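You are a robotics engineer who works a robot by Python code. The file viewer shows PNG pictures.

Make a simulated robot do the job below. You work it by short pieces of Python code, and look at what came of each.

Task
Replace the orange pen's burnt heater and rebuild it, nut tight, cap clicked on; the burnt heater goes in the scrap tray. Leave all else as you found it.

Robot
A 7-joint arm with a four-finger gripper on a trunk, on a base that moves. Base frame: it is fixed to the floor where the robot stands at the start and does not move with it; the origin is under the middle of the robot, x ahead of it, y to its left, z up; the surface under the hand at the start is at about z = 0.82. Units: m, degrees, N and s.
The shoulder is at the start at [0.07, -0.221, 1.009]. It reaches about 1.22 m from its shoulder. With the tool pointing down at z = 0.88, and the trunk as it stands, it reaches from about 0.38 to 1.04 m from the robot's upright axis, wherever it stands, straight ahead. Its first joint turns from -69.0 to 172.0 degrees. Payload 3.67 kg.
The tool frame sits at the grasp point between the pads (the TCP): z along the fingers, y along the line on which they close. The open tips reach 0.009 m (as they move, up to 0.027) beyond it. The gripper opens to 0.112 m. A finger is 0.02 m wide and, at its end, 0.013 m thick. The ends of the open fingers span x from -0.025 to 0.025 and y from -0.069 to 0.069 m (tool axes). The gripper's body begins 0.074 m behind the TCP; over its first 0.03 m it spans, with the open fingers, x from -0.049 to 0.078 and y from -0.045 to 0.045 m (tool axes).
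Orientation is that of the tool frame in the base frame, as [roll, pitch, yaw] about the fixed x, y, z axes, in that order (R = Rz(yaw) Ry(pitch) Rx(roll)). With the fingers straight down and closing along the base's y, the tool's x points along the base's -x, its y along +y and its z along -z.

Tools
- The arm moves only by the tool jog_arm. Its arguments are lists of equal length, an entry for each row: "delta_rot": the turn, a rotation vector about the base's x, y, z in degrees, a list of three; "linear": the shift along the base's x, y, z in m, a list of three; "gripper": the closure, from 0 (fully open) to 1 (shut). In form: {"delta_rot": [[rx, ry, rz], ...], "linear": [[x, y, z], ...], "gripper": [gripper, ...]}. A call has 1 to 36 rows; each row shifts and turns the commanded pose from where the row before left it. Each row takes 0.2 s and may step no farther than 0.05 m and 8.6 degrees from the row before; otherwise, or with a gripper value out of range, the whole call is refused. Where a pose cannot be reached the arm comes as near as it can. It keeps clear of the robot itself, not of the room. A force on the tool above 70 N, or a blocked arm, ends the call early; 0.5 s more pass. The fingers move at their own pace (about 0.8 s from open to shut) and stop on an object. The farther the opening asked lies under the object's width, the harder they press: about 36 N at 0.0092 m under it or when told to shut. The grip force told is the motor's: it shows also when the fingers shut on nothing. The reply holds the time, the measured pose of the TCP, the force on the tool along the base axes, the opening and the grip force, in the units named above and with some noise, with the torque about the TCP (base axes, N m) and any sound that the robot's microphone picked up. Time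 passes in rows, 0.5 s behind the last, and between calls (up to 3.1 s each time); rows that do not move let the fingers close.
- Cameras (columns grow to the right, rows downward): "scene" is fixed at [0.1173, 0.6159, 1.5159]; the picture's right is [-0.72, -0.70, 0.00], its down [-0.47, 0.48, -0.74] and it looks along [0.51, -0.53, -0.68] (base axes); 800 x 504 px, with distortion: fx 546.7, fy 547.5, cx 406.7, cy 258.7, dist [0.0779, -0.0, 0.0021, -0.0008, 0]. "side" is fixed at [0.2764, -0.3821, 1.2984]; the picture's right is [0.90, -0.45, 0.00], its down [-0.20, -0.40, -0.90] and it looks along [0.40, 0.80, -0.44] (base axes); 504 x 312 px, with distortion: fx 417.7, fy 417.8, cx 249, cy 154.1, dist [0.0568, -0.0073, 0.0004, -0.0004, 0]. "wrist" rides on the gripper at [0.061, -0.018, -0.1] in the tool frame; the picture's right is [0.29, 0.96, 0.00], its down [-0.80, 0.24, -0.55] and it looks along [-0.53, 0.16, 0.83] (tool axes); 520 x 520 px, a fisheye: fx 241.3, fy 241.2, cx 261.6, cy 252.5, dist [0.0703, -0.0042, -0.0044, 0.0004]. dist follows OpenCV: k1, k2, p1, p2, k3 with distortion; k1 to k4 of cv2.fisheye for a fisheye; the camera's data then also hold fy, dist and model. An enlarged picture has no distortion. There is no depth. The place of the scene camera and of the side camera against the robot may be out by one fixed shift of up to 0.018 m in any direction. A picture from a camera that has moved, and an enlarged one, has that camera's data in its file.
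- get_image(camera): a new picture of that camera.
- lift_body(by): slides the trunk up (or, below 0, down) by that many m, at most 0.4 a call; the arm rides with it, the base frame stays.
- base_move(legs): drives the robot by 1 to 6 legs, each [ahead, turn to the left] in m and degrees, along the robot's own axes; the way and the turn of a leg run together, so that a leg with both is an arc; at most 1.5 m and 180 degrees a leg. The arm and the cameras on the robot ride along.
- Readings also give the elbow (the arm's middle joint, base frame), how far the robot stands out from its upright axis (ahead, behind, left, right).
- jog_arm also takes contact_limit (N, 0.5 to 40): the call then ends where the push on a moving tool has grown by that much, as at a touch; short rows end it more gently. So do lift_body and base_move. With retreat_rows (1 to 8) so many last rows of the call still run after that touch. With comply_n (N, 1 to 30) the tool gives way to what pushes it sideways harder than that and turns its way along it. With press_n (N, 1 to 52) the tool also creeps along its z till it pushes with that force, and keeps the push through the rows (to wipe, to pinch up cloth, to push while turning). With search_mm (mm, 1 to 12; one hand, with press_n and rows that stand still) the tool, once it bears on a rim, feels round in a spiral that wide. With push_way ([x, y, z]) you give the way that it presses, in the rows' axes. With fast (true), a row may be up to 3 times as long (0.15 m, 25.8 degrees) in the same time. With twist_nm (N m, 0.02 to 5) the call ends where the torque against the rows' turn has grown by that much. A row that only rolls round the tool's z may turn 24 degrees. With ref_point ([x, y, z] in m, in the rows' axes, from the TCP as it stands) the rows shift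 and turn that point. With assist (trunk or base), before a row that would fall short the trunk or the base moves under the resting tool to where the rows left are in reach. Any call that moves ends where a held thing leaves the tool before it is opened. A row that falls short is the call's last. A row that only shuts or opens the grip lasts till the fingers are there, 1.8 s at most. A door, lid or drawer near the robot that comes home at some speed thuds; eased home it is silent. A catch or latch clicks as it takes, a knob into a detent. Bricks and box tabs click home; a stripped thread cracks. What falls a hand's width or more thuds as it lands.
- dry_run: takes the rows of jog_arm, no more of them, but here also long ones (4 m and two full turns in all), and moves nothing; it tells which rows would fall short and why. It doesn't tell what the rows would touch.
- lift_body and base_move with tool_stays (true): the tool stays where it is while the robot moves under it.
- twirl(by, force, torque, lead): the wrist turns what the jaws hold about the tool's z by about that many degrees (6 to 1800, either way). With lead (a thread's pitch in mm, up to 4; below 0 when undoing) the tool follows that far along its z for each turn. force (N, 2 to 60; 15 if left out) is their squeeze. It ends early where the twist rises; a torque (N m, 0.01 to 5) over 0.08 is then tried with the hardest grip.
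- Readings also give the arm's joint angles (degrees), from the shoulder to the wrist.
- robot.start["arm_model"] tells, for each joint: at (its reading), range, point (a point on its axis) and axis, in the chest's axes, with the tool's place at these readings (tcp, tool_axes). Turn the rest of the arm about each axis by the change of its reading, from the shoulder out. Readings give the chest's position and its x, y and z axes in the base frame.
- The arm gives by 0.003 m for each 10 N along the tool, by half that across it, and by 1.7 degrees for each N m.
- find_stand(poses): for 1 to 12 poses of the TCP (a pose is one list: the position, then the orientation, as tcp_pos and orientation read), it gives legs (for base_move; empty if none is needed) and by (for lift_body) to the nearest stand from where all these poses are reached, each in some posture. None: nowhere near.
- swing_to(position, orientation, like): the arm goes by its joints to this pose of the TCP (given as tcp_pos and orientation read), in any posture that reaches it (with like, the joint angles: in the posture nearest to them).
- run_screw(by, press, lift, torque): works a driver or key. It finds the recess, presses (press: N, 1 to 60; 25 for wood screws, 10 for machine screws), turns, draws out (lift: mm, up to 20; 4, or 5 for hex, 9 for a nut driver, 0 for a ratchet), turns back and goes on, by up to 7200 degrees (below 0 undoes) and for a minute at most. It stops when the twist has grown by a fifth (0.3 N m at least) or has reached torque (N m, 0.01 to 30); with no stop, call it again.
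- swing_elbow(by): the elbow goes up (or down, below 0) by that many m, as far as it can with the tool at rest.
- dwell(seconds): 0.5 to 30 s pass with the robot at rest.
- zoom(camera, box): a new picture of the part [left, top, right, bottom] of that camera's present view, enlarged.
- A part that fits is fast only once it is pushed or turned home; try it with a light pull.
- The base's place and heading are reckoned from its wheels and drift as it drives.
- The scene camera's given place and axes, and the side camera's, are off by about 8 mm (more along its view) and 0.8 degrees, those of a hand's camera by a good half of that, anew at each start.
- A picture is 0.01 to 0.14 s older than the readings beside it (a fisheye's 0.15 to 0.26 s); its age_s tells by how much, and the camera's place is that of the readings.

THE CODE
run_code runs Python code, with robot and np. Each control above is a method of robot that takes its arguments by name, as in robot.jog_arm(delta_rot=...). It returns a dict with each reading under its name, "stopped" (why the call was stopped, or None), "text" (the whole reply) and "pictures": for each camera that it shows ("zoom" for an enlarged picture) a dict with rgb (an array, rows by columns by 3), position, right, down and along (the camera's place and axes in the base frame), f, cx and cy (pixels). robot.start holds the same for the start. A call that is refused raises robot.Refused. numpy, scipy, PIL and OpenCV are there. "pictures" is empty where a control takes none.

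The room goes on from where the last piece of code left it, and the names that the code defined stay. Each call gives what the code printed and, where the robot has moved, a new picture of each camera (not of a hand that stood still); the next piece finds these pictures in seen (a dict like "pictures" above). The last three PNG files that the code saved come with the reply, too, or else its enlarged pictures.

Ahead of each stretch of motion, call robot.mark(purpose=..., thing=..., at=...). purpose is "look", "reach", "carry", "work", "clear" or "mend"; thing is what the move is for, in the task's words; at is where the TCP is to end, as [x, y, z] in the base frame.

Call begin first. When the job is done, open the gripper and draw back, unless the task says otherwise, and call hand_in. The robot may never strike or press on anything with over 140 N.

Request:
begin()

```text
The code runs in /workdir/runs/start0.
time_s: 0.0
tcp_pos: [0.6345, 0.0299, 1.1382]
orientation: [-180.0, 0.0, -180.0]
wrist_force: [0.0, 0.6, 0.6]
ft_torque: [-0.01, -0.02, -0.03]
gripper_width: 0.1119
finger_force: 0.1
joint angles: [166.6, -4.0, 25.0, 98.1, -2.2, -68.1, 26.0]
elbow: [0.2233, -0.1704, 1.5053]
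trunk travel left (down, up): [-0.457, 0.383]
robot x, y, heading: [0.001, 0.0032, 0.2]
stands out: [0.697, 0.28, 0.3, 0.3]
chest position: [0.0, 0.0001, 1.0079]
chest axes: [[1.0, 0.0, -0.0001], [0.0, 1.0, 0.0002], [0.0001, -0.0002, 1.0]]
at 0 s; pictures: scene, wrist, side
```

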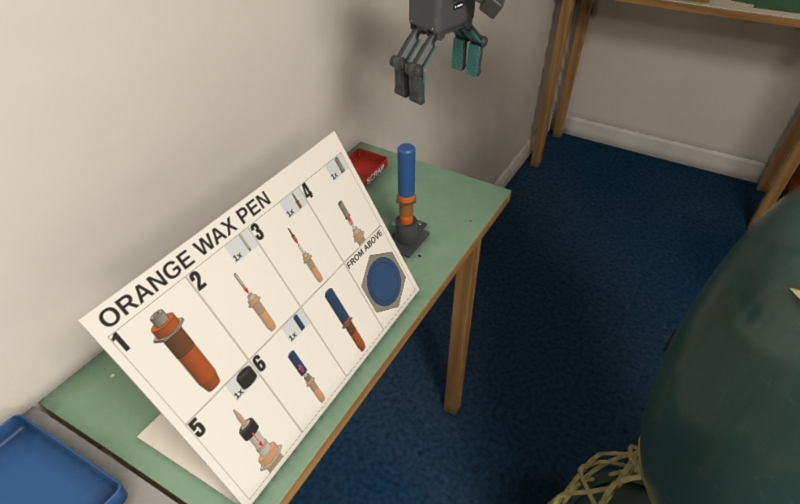

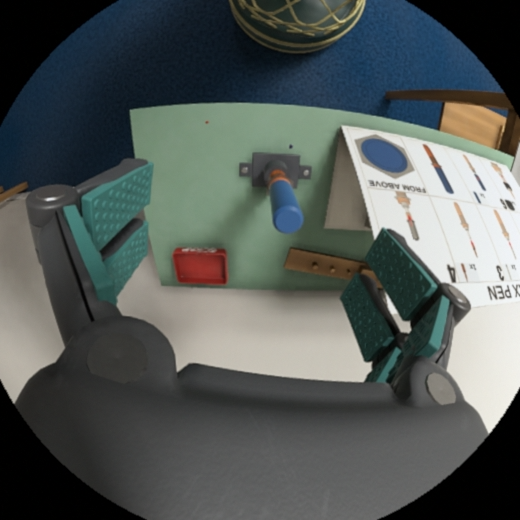

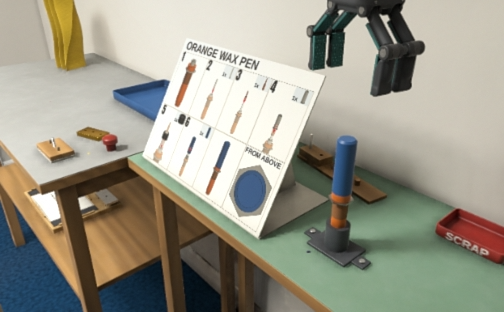

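```python
print(robot.start.keys())
print(robot.start['text'] if 'text' in robot.start else '')
print(robot.start['arm_model'])
from PIL import Image
def sv(p,name,scale=1):
    im=Image.fromarray(np.asarray(p['rgb'] if isinstance(p,dict) else p).astype(np.uint8))
    if scale!=1: im=im.resize((int(im.width*scale),int(im.height*scale)),Image.LANCZOS)
    im.save(name)
def zm(cam,box,name=None):
    r=robot.zoom(camera=cam,box=box); p=r['pictures']['zoom']
    if name: sv(p,name)
    return p
p=zm('scene',[80,200,300,400],'a.png'); print(p['rgb'].shape, {k:v for k,v in p.items() if k!='rgb'})
p=zm('scene',[220,130,430,330],'b.png')
p=zm('scene',[170,290,390,500],'c.png')
```

```text
dict_keys(['stopped', 'text', 'time_s', 'tcp_pos', 'orientation', 'wrist_force', 'ft_torque', 'gripper_width', 'finger_force', 'joint angles', 'elbow', 'trunk travel left (down, up)', 'robot x, y, heading', 'stands out', 'chest position', 'chest axes', 'pictures', 'arm_model'])
time_s: 0.0
tcp_pos: [0.6345, 0.0299, 1.1382]
orientation: [-180.0, 0.0, -180.0]
wrist_force: [0.0, 0.6, 0.6]
ft_torque: [-0.01, -0.02, -0.03]
gripper_width: 0.1119
finger_force: 0.1
joint angles: [166.6, -4.0, 25.0, 98.1, -2.2, -68.1, 26.0]
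elbow: [0.2233, -0.1704, 1.5053]
trunk travel left (down, up): [-0.457, 0.383]
robot x, y, heading: [0.001, 0.0032, 0.2]
stands out: [0.697, 0.28, 0.3, 0.3]
chest position: [0.0, 0.0001, 1.0079]
chest axes: [[1.0, 0.0, -0.0001], [0.0, 1.0, 0.0002], [0.0001, -0.0002, 1.0]]
{'at': [166.65, -4.03, 24.99, 98.13, -2.19, -68.09, 26.0], 'range': [[-66.0, 170.0], [-23.0, 147.0], [-147.0, 147.0], [2.0, 144.0], [-164.0, 164.0], [-115.0, 115.0], [-172.0, 172.0]], 'point': [[0.0699, -0.136, 0.0001], [0.0699, -0.2213, 0.0001], [0.1058, -0.2103, 0.1515], [0.2216, -0.1693, 0.4961], [0.3625, -0.102, 0.4727], [0.6346, 0.0309, 0.3509], [0.6346, 0.0309, 0.2959]], 'axis': [[0.0, -1.0, 0.0002], [0.973, 0.0, -0.2308], [0.2302, 0.0705, 0.9706], [-0.4258, 0.9041, 0.0353], [0.8337, 0.4072, -0.3731], [0.4389, -0.8985, 0.0001], [0.0002, 0.0, -1.0]], 'slides': [False, False, False, False, False, False, False], 'tcp': [0.6347, 0.0309, 0.1294], 'tool_axes': [[-1.0, -0.0005, -0.0002], [-0.0005, 1.0, 0.0], [0.0002, 0.0, -1.0]]}
(506, 800, 3) {'position': array([0.1173, 0.6159, 1.5159]), 'right': array([-0.7157, -0.6984,  0.    ]), 'down': array([-0.4718,  0.4835, -0.7373]), 'along': array([ 0.5149, -0.5277, -0.6756]), 'f': 1395.4, 'cx': 940.3, 'cy': 149.0, 'age_s': 0.049}
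at 0 s; pictures: a.png, b.png, c.png
```

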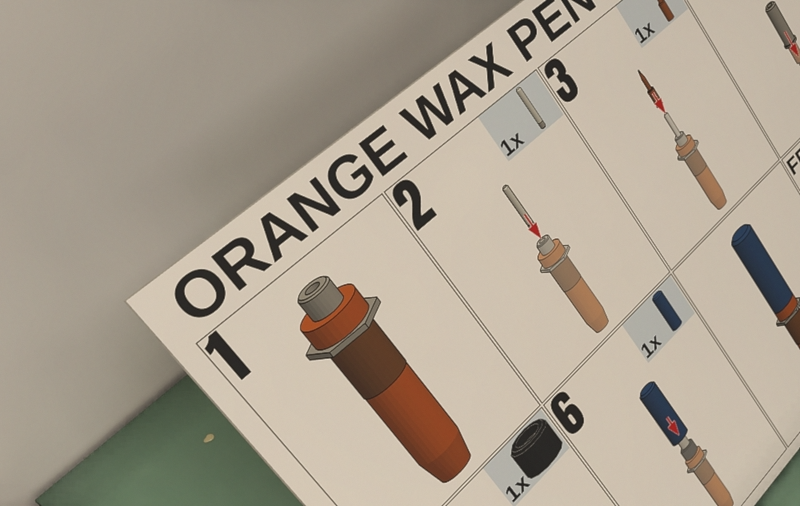

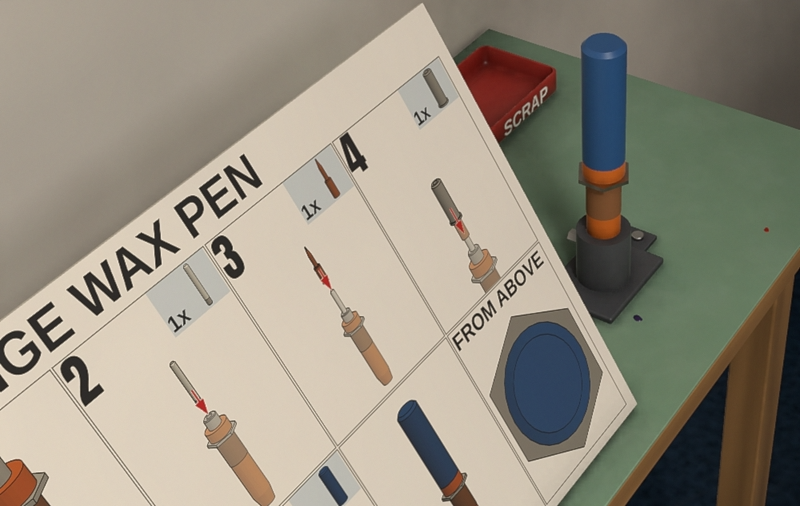

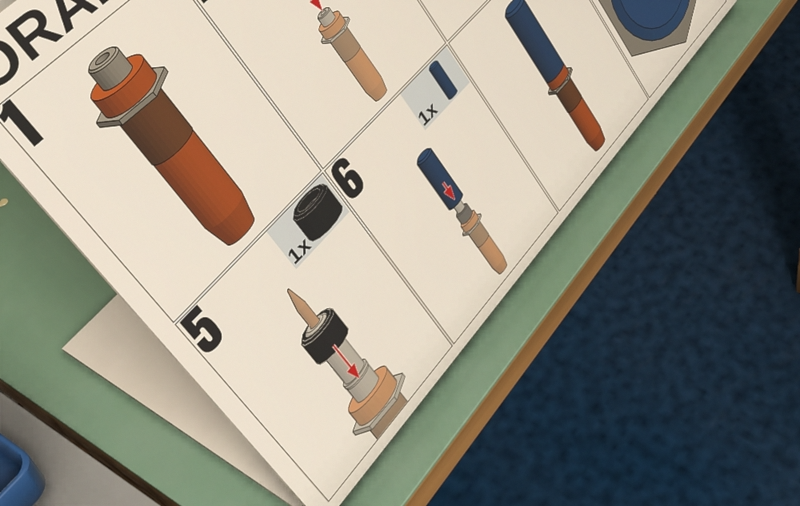

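```python
p=zm('side',[280,120,420,280],'a.png'); print(p['rgb'].shape)
p=zm('wrist',[220,130,400,310],'b.png')
p=zm('side',[130,30,340,250],'c.png')
```

```text
(313, 504, 3)
at 0 s; pictures: a.png, b.png, c.png
```

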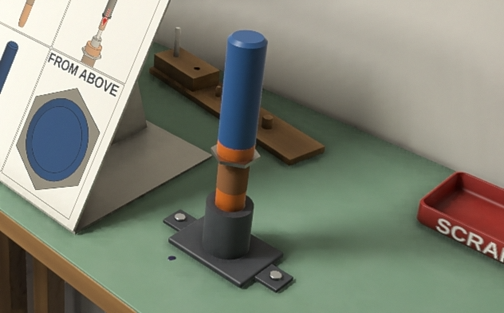

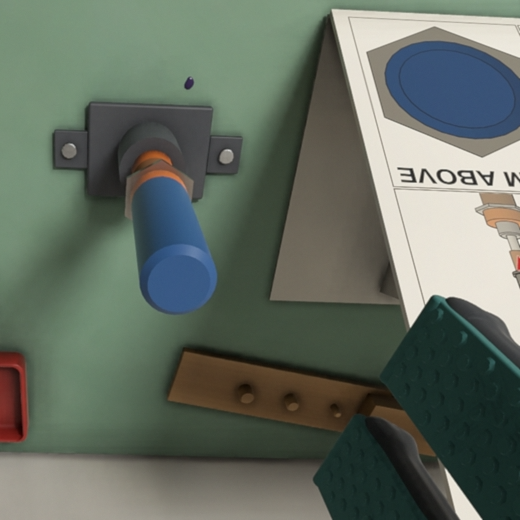

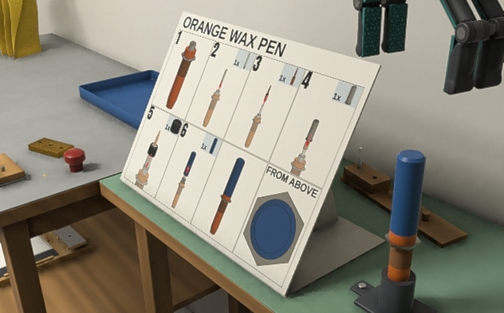

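```python
p=zm('side',[295,130,395,210]); sv(p,'a.png',2)
p=zm('wrist',[280,225,400,310]); sv(p,'b.png',1.6)
p=zm('side',[310,130,380,275]); sv(p,'c.png',2)
```

```text
at 0 s; pictures: a.png, b.png, c.png
```

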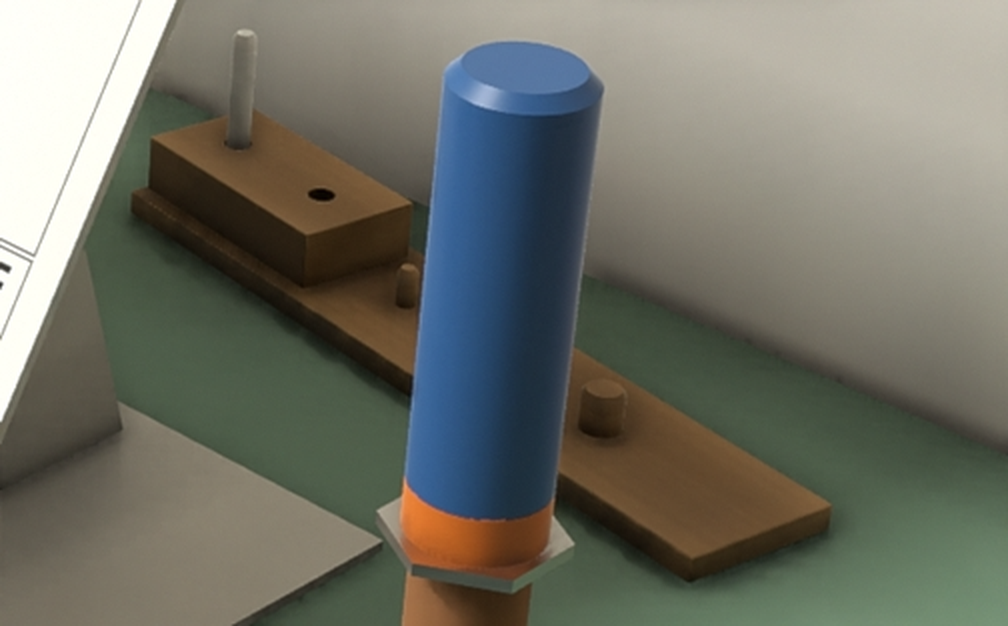

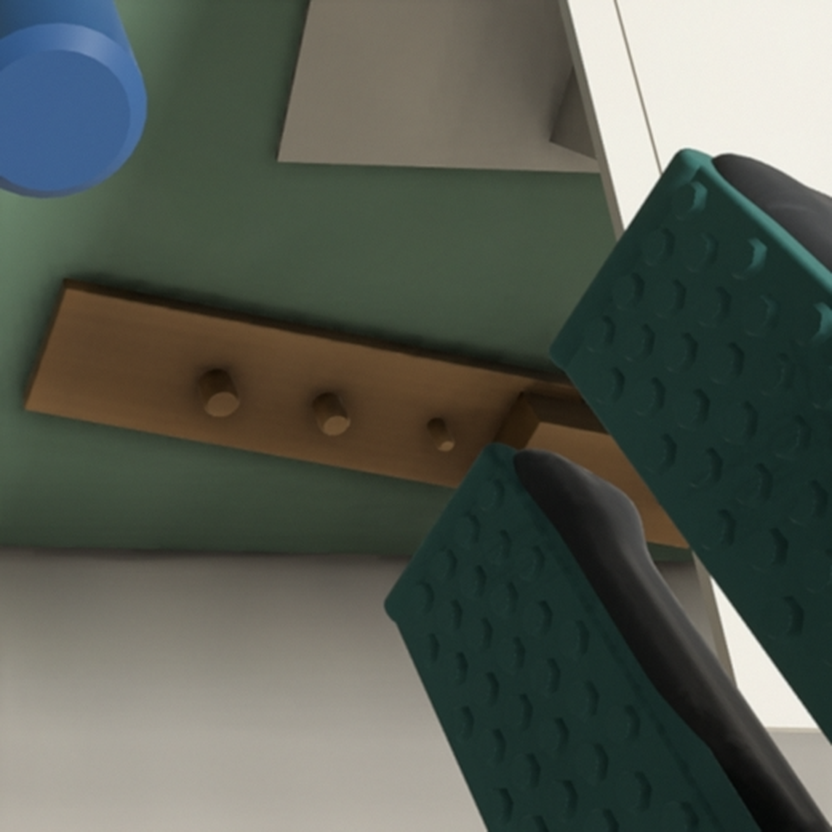

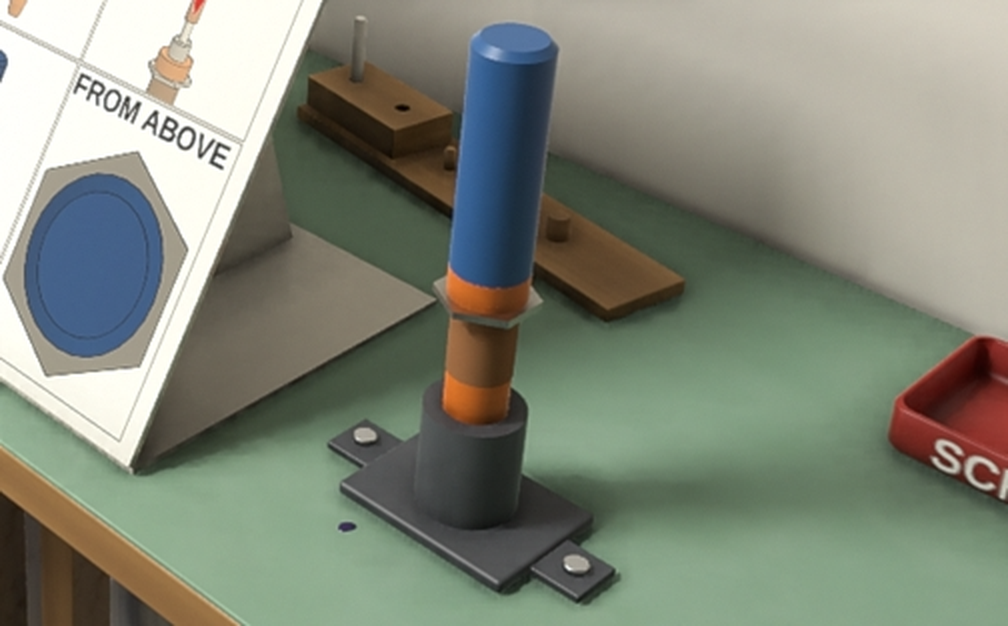

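```python
p=zm('scene',[205,225,305,335]); sv(p,'a.png',1.3)
p=zm('scene',[270,150,380,290]); sv(p,'b.png',1.3)
p=zm('scene',[215,360,310,480]); sv(p,'c.png',1.3)
```

```text
at 0 s; pictures: a.png, b.png, c.png
```

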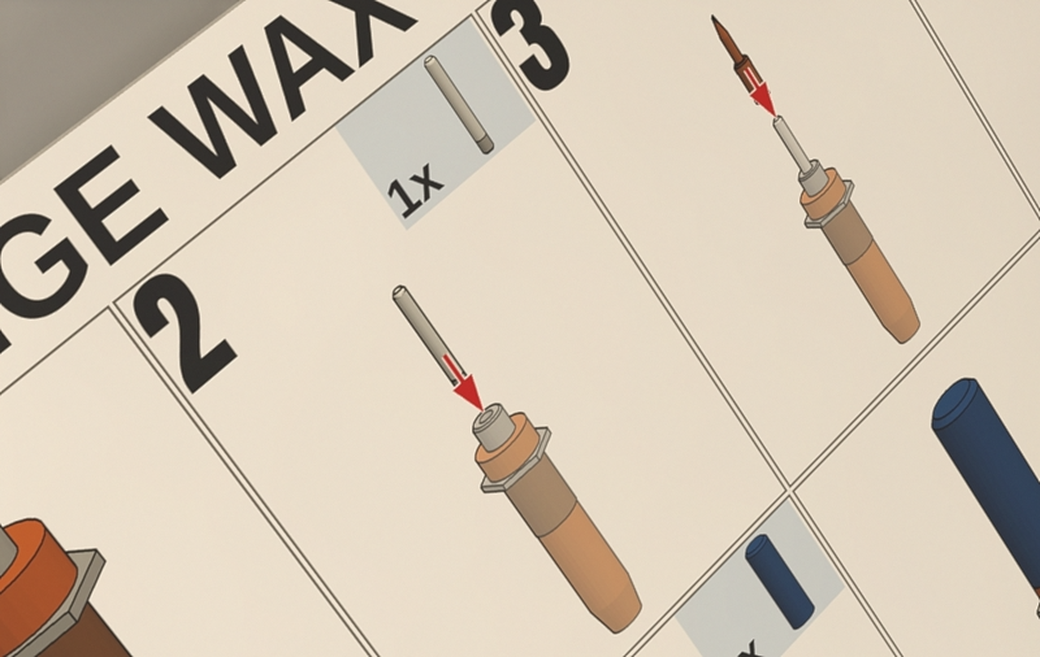

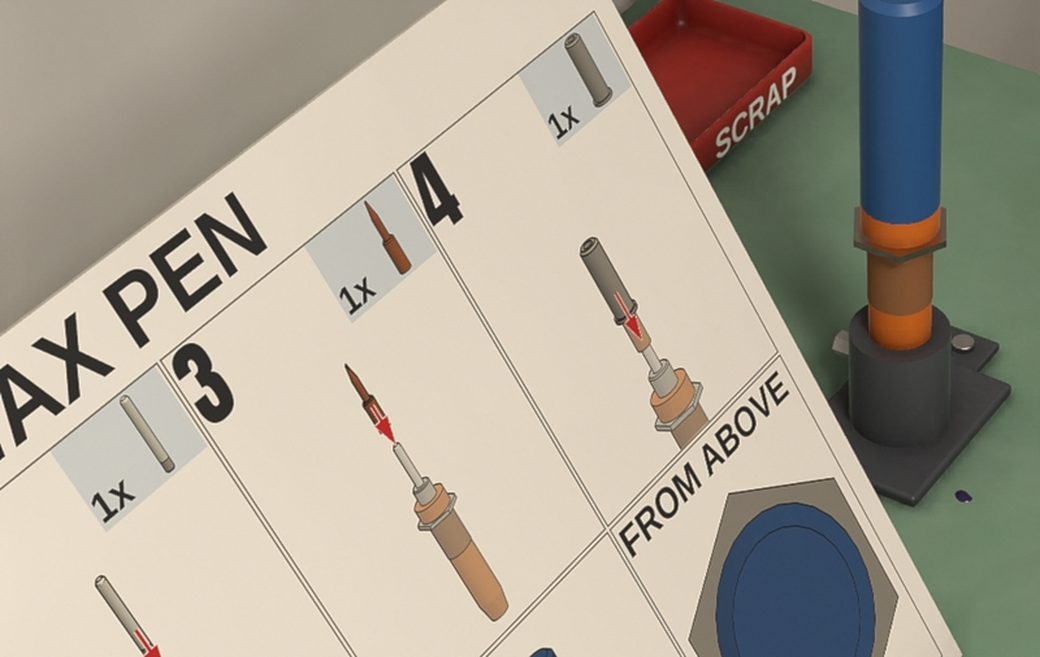

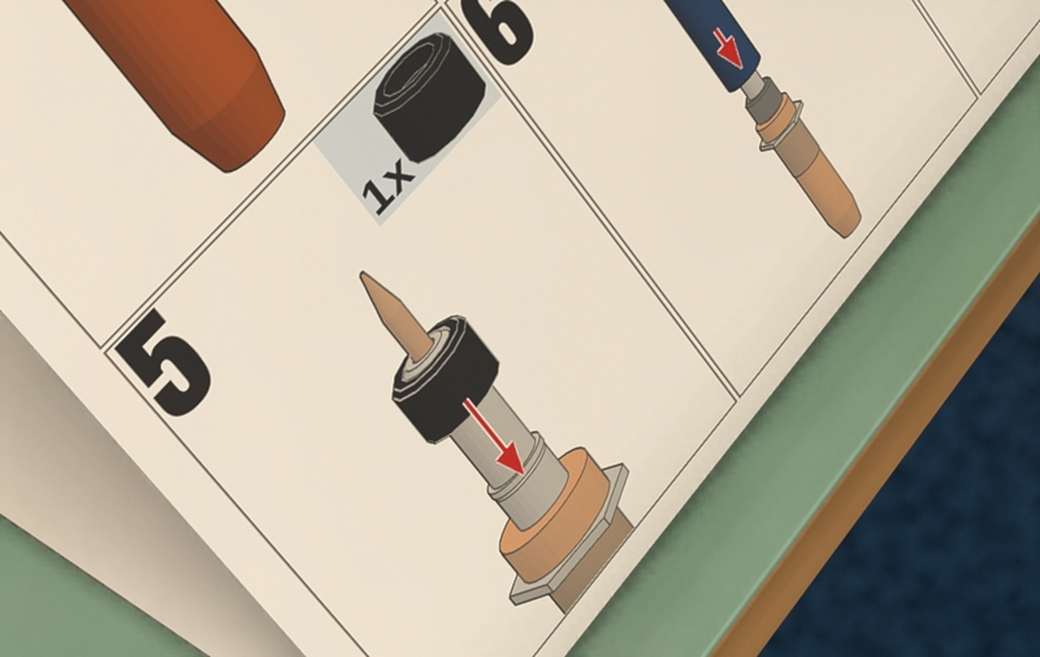

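```python
import cv2, pickle
from scipy.spatial.transform import Rotation as Rot
from scipy.optimize import least_squares
from PIL import ImageDraw
np.set_printoptions(precision=4,suppress=True,linewidth=160)
for k,p in robot.start['pictures'].items(): print(k,{a:b for a,b in p.items() if a!='rgb'})
def grid(p,name,scale=2,step=50,crop=None):
    a=np.asarray(p['rgb']).astype(np.uint8)
    x0,y0,x1,y1=crop if crop else (0,0,a.shape[1],a.shape[0])
    im=Image.fromarray(a[y0:y1,x0:x1]).resize((int((x1-x0)*scale),int((y1-y0)*scale)),Image.BICUBIC)
    d=ImageDraw.Draw(im)
    for x in range((x0+step-1)//step*step,x1,step):
        X=(x-x0+0.5)*scale; d.line([(X,0),(X,8)],fill=(255,255,0)); d.text((X+2,8),str(x),fill=(255,255,0))
        for y in range((y0+step-1)//step*step,y1,step):
            Y=(y-y0+0.5)*scale; d.line([(X-3,Y),(X+3,Y)],fill=(255,255,0)); d.line([(X,Y-3),(X,Y+3)],fill=(255,255,0))
    for y in range((y0+step-1)//step*step,y1,step):
        Y=(y-y0+0.5)*scale; d.text((2,Y),str(y),fill=(255,255,0))
    im.save(name)
Z={}
Z['w0_pen']=zm('wrist',[230,145,325,240])
Z['w0_rack']=zm('wrist',[280,225,370,315])
Z['w0_tray']=zm('wrist',[155,220,245,310])
Z['s0_pen']=zm('side',[310,130,380,275])
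Z['s0_top']=zm('side',[303,130,387,182])
Z['s0_rack']=zm('side',[295,130,395,210])
Z['s0_base']=zm('side',[295,218,379,272])
Z['s0_tray']=zm('side',[420,205,504,265])
Z['s0_hand']=zm('side',[300,0,440,100])
Z['c0_pen']=zm('scene',[340,135,480,265])
Z['c0_hand']=zm('scene',[370,0,520,110])
for k,p in Z.items(): print(k,p['rgb'].shape,{a:b for a,b in p.items() if a!='rgb'})
sv(Z['w0_pen'],'a.png',2); sv(Z['c0_pen'],'b.png',2); sv(Z['s0_base'],'c.png',2)
```

```text
scene {'position': array([0.1173, 0.6159, 1.5159]), 'right': array([-0.7157, -0.6984,  0.    ]), 'down': array([-0.4718,  0.4835, -0.7373]), 'along': array([ 0.5149, -0.5277, -0.6756]), 'f': 546.7, 'cx': 406.7, 'cy': 258.7, 'fy': 547.5, 'dist': array([ 0.0779, -0.    ,  0.0021, -0.0008,  0.    ]), 'model': 'radial', 'age_s': 0.049}
wrist {'position': array([0.5742, 0.0121, 1.2381]), 'right': array([-0.2888,  0.9574,  0.0008]), 'down': array([0.7978, 0.2402, 0.5529]), 'along': array([ 0.5292,  0.1603, -0.8332]), 'f': 241.3, 'cx': 261.6, 'cy': 252.5, 'fy': 241.2, 'dist': array([ 0.0703, -0.0042, -0.0044,  0.0004]), 'model': 'fisheye', 'age_s': 0.208}
side {'position': array([ 0.2764, -0.3821,  1.2984]), 'right': array([ 0.895 , -0.4461,  0.    ]), 'down': array([-0.1978, -0.3968, -0.8964]), 'along': array([ 0.3999,  0.8022, -0.4433]), 'f': 417.7, 'cx': 249.0, 'cy': 154.1, 'fy': 417.8, 'dist': array([ 0.0568, -0.0073,  0.0004, -0.0004,  0.    ]), 'model': 'radial', 'age_s': 0.038}
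w0_pen (520, 520, 3) {'position': array([0.5742, 0.0121, 1.2381]), 'right': array([-0.2888,  0.9574,  0.0008]), 'down': array([0.7978, 0.2402, 0.5529]), 'along': array([ 0.5292,  0.1603, -0.8332]), 'f': 1215.3, 'cx': 172.5, 'cy': 583.1, 'age_s': 0.208}
w0_rack (520, 520, 3) {'position': array([0.5742, 0.0121, 1.2381]), 'right': array([-0.2888,  0.9574,  0.0008]), 'down': array([0.7978, 0.2402, 0.5529]), 'along': array([ 0.5292,  0.1603, -0.8332]), 'f': 1275.6, 'cx': -97.6, 'cy': 158.8, 'age_s': 0.208}
w0_tray (520, 520, 3) {'position': array([0.5742, 0.0121, 1.2381]), 'right': array([-0.2888,  0.9574,  0.0008]), 'down': array([0.7978, 0.2402, 0.5529]), 'along': array([ 0.5292,  0.1603, -0.8332]), 'f': 1285.2, 'cx': 608.2, 'cy': 187.3, 'age_s': 0.208}
s0_pen (313, 504, 3) {'position': array([ 0.2764, -0.3821,  1.2984]), 'right': array([ 0.895 , -0.4461,  0.    ]), 'down': array([-0.1978, -0.3968, -0.8964]), 'along': array([ 0.3999,  0.8022, -0.4433]), 'f': 905.8, 'cx': 44.8, 'cy': 52.1, 'age_s': 0.038}
s0_top (313, 504, 3) {'position': array([ 0.2764, -0.3821,  1.2984]), 'right': array([ 0.895 , -0.4461,  0.    ]), 'down': array([-0.1978, -0.3968, -0.8964]), 'along': array([ 0.3999,  0.8022, -0.4433]), 'f': 2517.4, 'cx': -324.2, 'cy': 144.8, 'age_s': 0.038}
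s0_rack (313, 504, 3) {'position': array([ 0.2764, -0.3821,  1.2984]), 'right': array([ 0.895 , -0.4461,  0.    ]), 'down': array([-0.1978, -0.3968, -0.8964]), 'along': array([ 0.3999,  0.8022, -0.4433]), 'f': 1635.0, 'cx': -121.8, 'cy': 94.0, 'age_s': 0.038}
s0_base (313, 504, 3) {'position': array([ 0.2764, -0.3821,  1.2984]), 'right': array([ 0.895 , -0.4461,  0.    ]), 'down': array([-0.1978, -0.3968, -0.8964]), 'along': array([ 0.3999,  0.8022, -0.4433]), 'f': 2430.4, 'cx': -256.9, 'cy': -369.5, 'age_s': 0.038}
s0_tray (313, 504, 3) {'position': array([ 0.2764, -0.3821,  1.2984]), 'right': array([ 0.895 , -0.4461,  0.    ]), 'down': array([-0.1978, -0.3968, -0.8964]), 'along': array([ 0.3999,  0.8022, -0.4433]), 'f': 2190.3, 'cx': -832.8, 'cy': -261.5, 'age_s': 0.038}
s0_hand (313, 504, 3) {'position': array([ 0.2764, -0.3821,  1.2984]), 'right': array([ 0.895 , -0.4461,  0.    ]), 'down': array([-0.1978, -0.3968, -0.8964]), 'along': array([ 0.3999,  0.8022, -0.4433]), 'f': 1313.8, 'cx': -124.7, 'cy': 480.8, 'age_s': 0.038}
c0_pen (506, 800, 3) {'position': array([0.1173, 0.6159, 1.5159]), 'right': array([-0.7157, -0.6984,  0.    ]), 'down': array([-0.4718,  0.4835, -0.7373]), 'along': array([ 0.5149, -0.5277, -0.6756]), 'f': 2133.7, 'cx': 386.9, 'cy': 480.9, 'age_s': 0.049}
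c0_hand (506, 800, 3) {'position': array([0.1173, 0.6159, 1.5159]), 'right': array([-0.7157, -0.6984,  0.    ]), 'down': array([-0.4718,  0.4835, -0.7373]), 'along': array([ 0.5149, -0.5277, -0.6756]), 'f': 2578.2, 'cx': 220.8, 'cy': 1201.1, 'age_s': 0.049}
at 0 s; pictures: a.png, b.png, c.png
```

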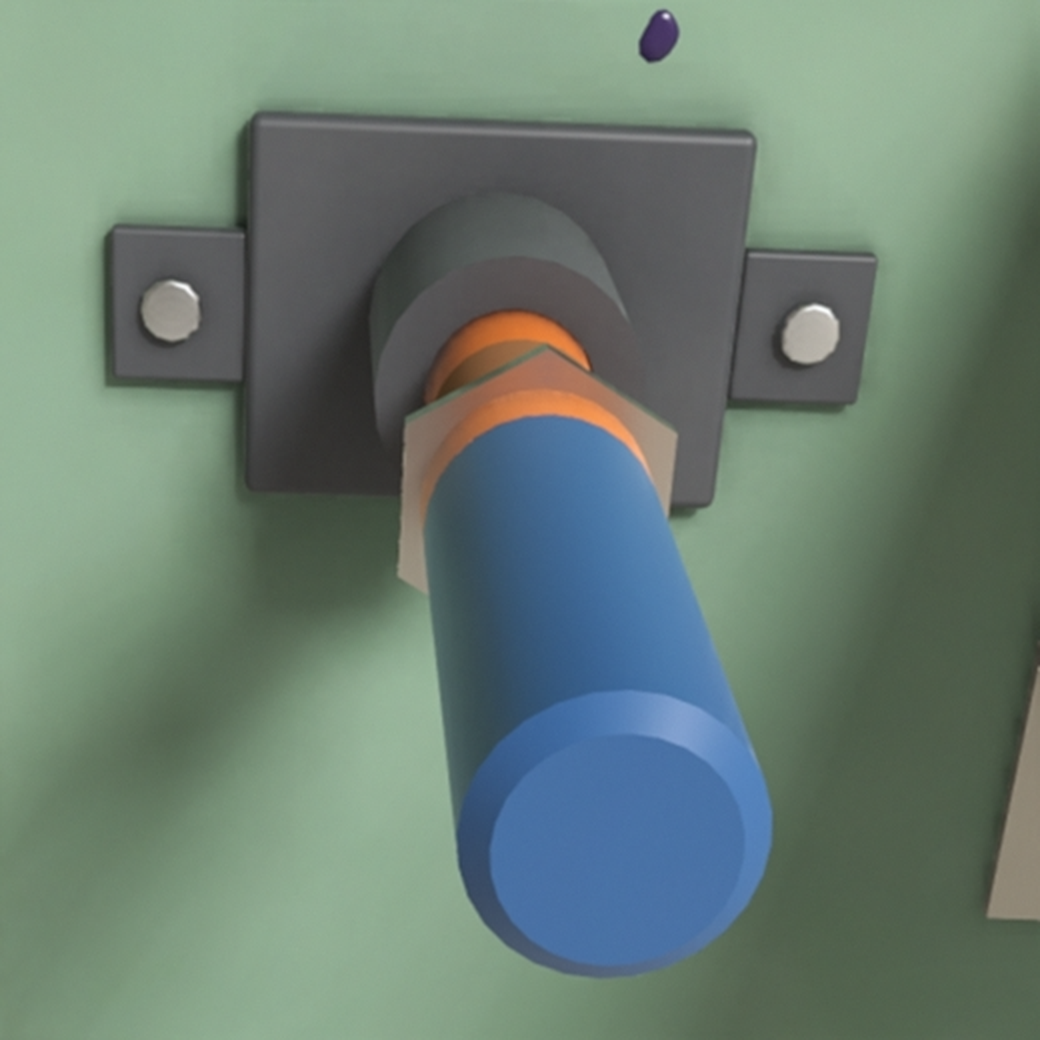

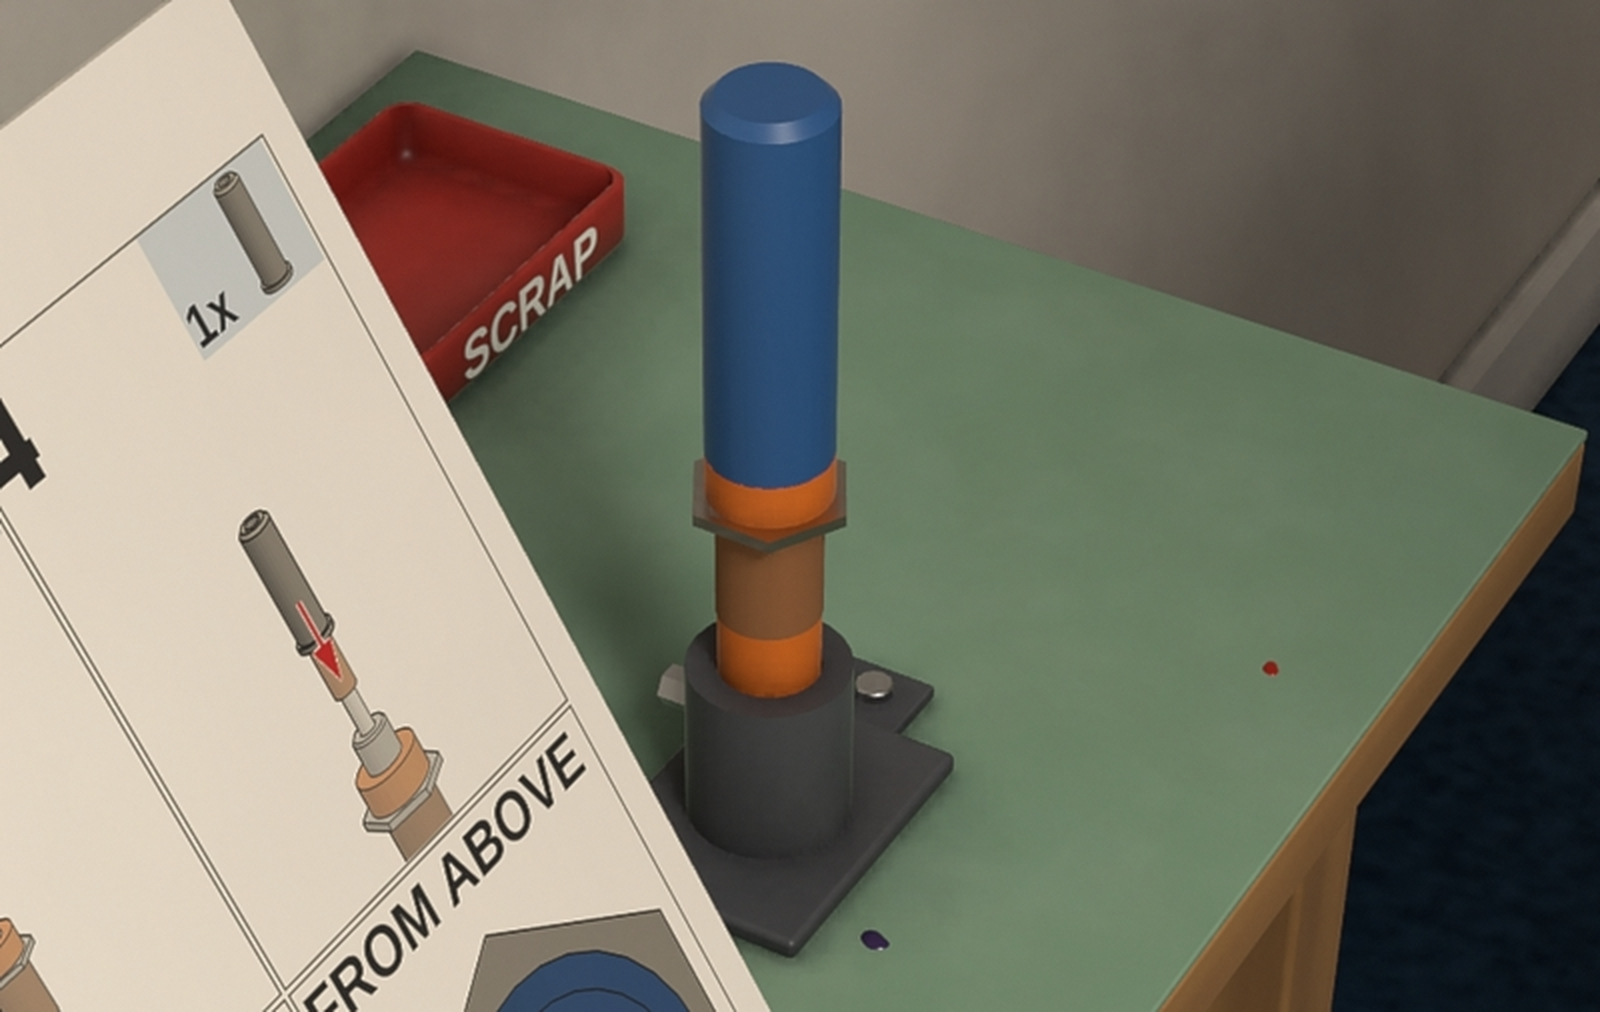

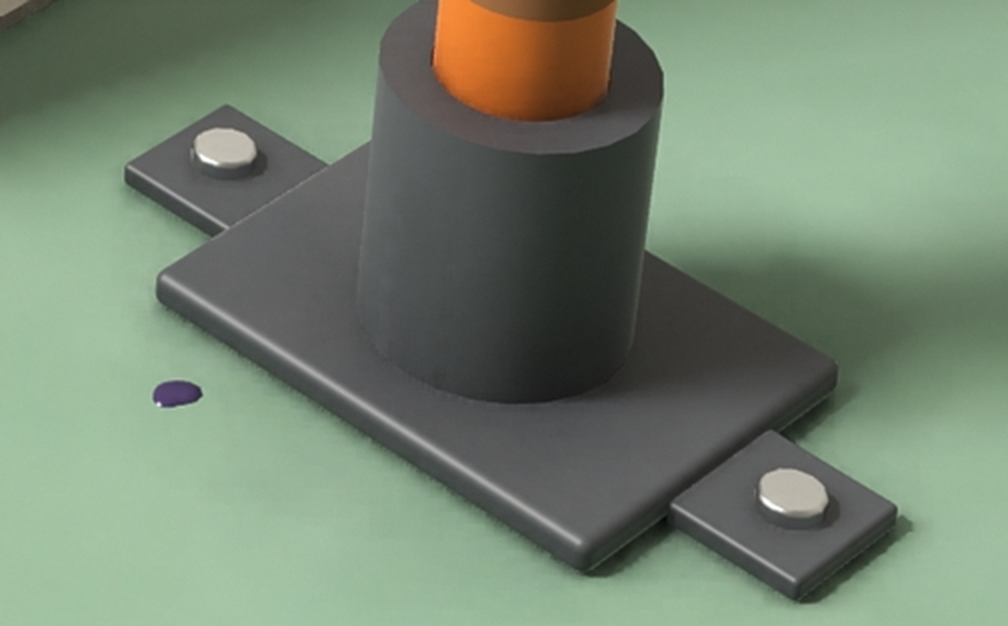

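```python
def camR(p): return np.array([p['right'],p['down'],p['along']],float).T
def ray(p,u,v):
    if 'dist' in p:
        K=np.array([[p['f'],0,p['cx']],[0,p.get('fy',p['f']),p['cy']],[0,0,1]])
        pt=np.array([[[u,v]]],float)
        if p['model']=='fisheye': x,y=cv2.fisheye.undistortPoints(pt,K,np.array(p['dist'],float)).ravel()
        else: x,y=cv2.undistortPoints(pt,K,np.array(p['dist'],float)).ravel()
    else: x,y=(u-p['cx'])/p['f'],(v-p['cy'])/p['f']
    d=camR(p)@np.array([x,y,1]); return np.array(p['position'],float),d/np.linalg.norm(d)
def tri(rs):
    A=np.zeros((3,3));b=np.zeros(3)
    for o,d in rs:
        M=np.eye(3)-np.outer(d,d);A+=M;b+=M@o
    X=np.linalg.solve(A,b)
    return X,[round(1000*np.linalg.norm(np.cross(X-o,d)),1) for o,d in rs]
def onz(r,z): o,d=r; return o+d*(z-o[2])/d[2]
def rs_(k,u,v,s=2): return ray(Z[k],u/s-0.5,v/s-0.5)
print('cap',tri([rs_('w0_pen',617,850),rs_('c0_pen',771,94),rs_('s0_rack',525,67)]))
print('cap ws',tri([rs_('w0_pen',617,850),rs_('s0_rack',525,67)]))
print('cap wc',tri([rs_('w0_pen',617,850),rs_('c0_pen',771,94)]))
print('boltR',tri([rs_('w0_pen',171,311),rs_('c0_pen',874,683),rs_('s0_base',793,492)]))
print('boltL',tri([rs_('w0_pen',811,335),rs_('s0_base',225,147)]))
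print('spot',tri([rs_('w0_pen',659,36),rs_('c0_pen',874,940),rs_('s0_base',177,393)]))
sv(Z['w0_rack'],'a.png',2); sv(Z['w0_tray'],'b.png',2); sv(Z['s0_top'],'c.png',2)
```

```text
cap (array([0.6591, 0.0605, 1.0465]), [np.float64(2.3), np.float64(3.0), np.float64(2.4)])
cap ws (array([0.66  , 0.0623, 1.0429]), [np.float64(1.2), np.float64(1.2)])
cap wc (array([0.6572, 0.0618, 1.0502]), [np.float64(1.5), np.float64(1.5)])
boltR (array([0.6747, 0.0107, 0.8512]), [np.float64(4.0), np.float64(3.7), np.float64(3.9)])
boltL (array([0.6509, 0.1131, 0.8445]), [np.float64(0.7), np.float64(0.7)])
spot (array([0.6162, 0.072 , 0.8436]), [np.float64(2.7), np.float64(2.6), np.float64(3.6)])
at 0 s; pictures: a.png, b.png, c.png
```

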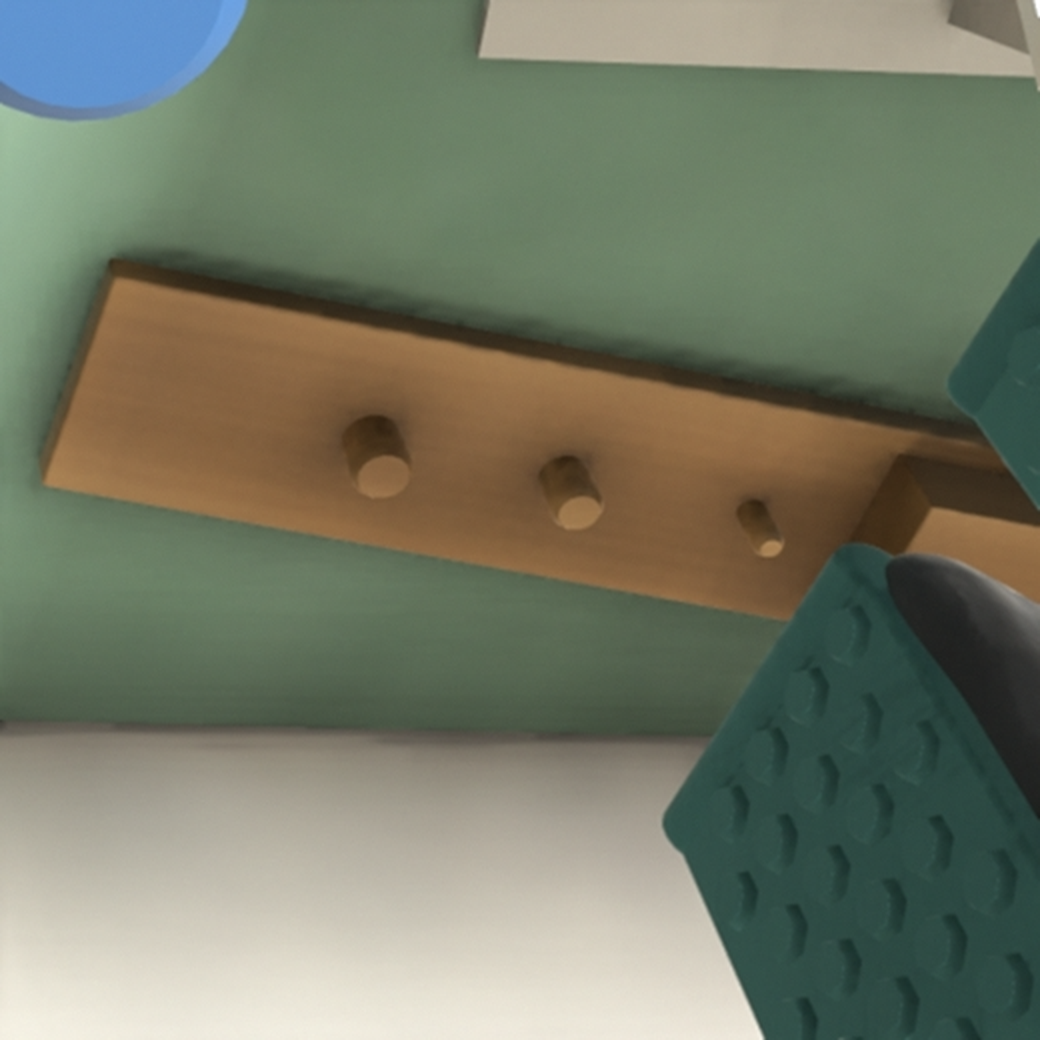

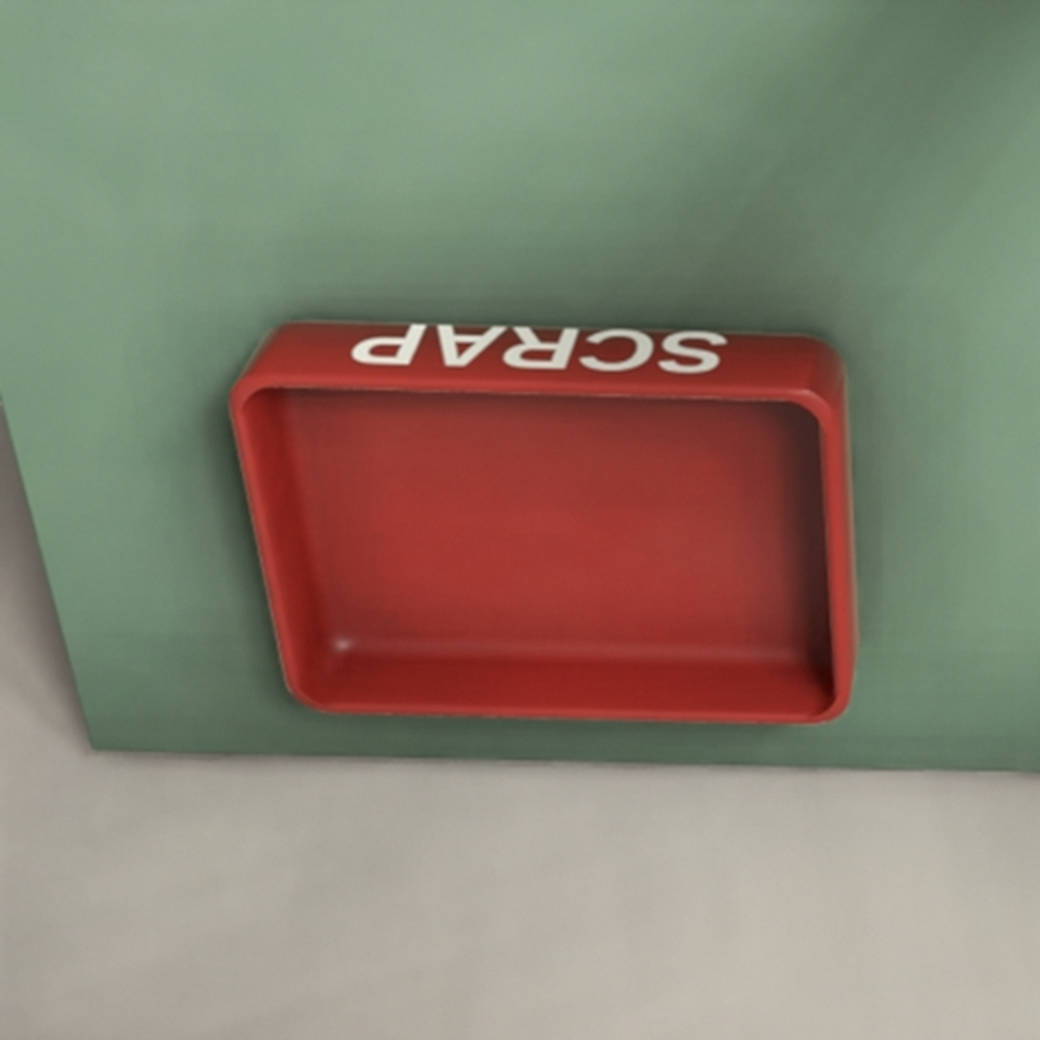

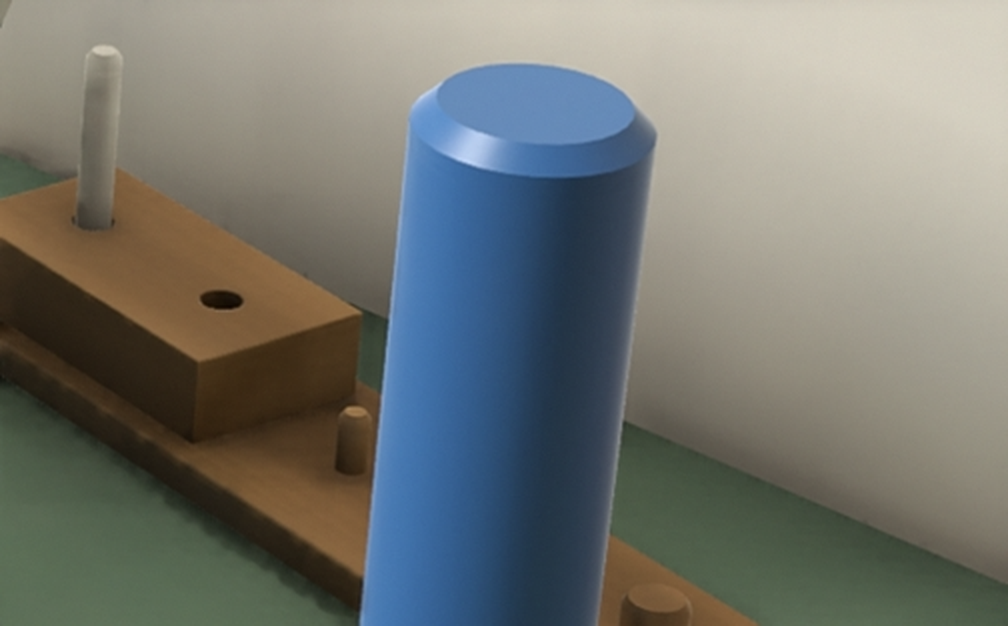

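```python
sv(Z['s0_hand'],'a.png',3); sv(Z['c0_hand'],'b.png',2); sv(robot.start['pictures']['wrist'],'c.png',2)
```

```text
at 0 s; pictures: a.png, b.png, c.png
```

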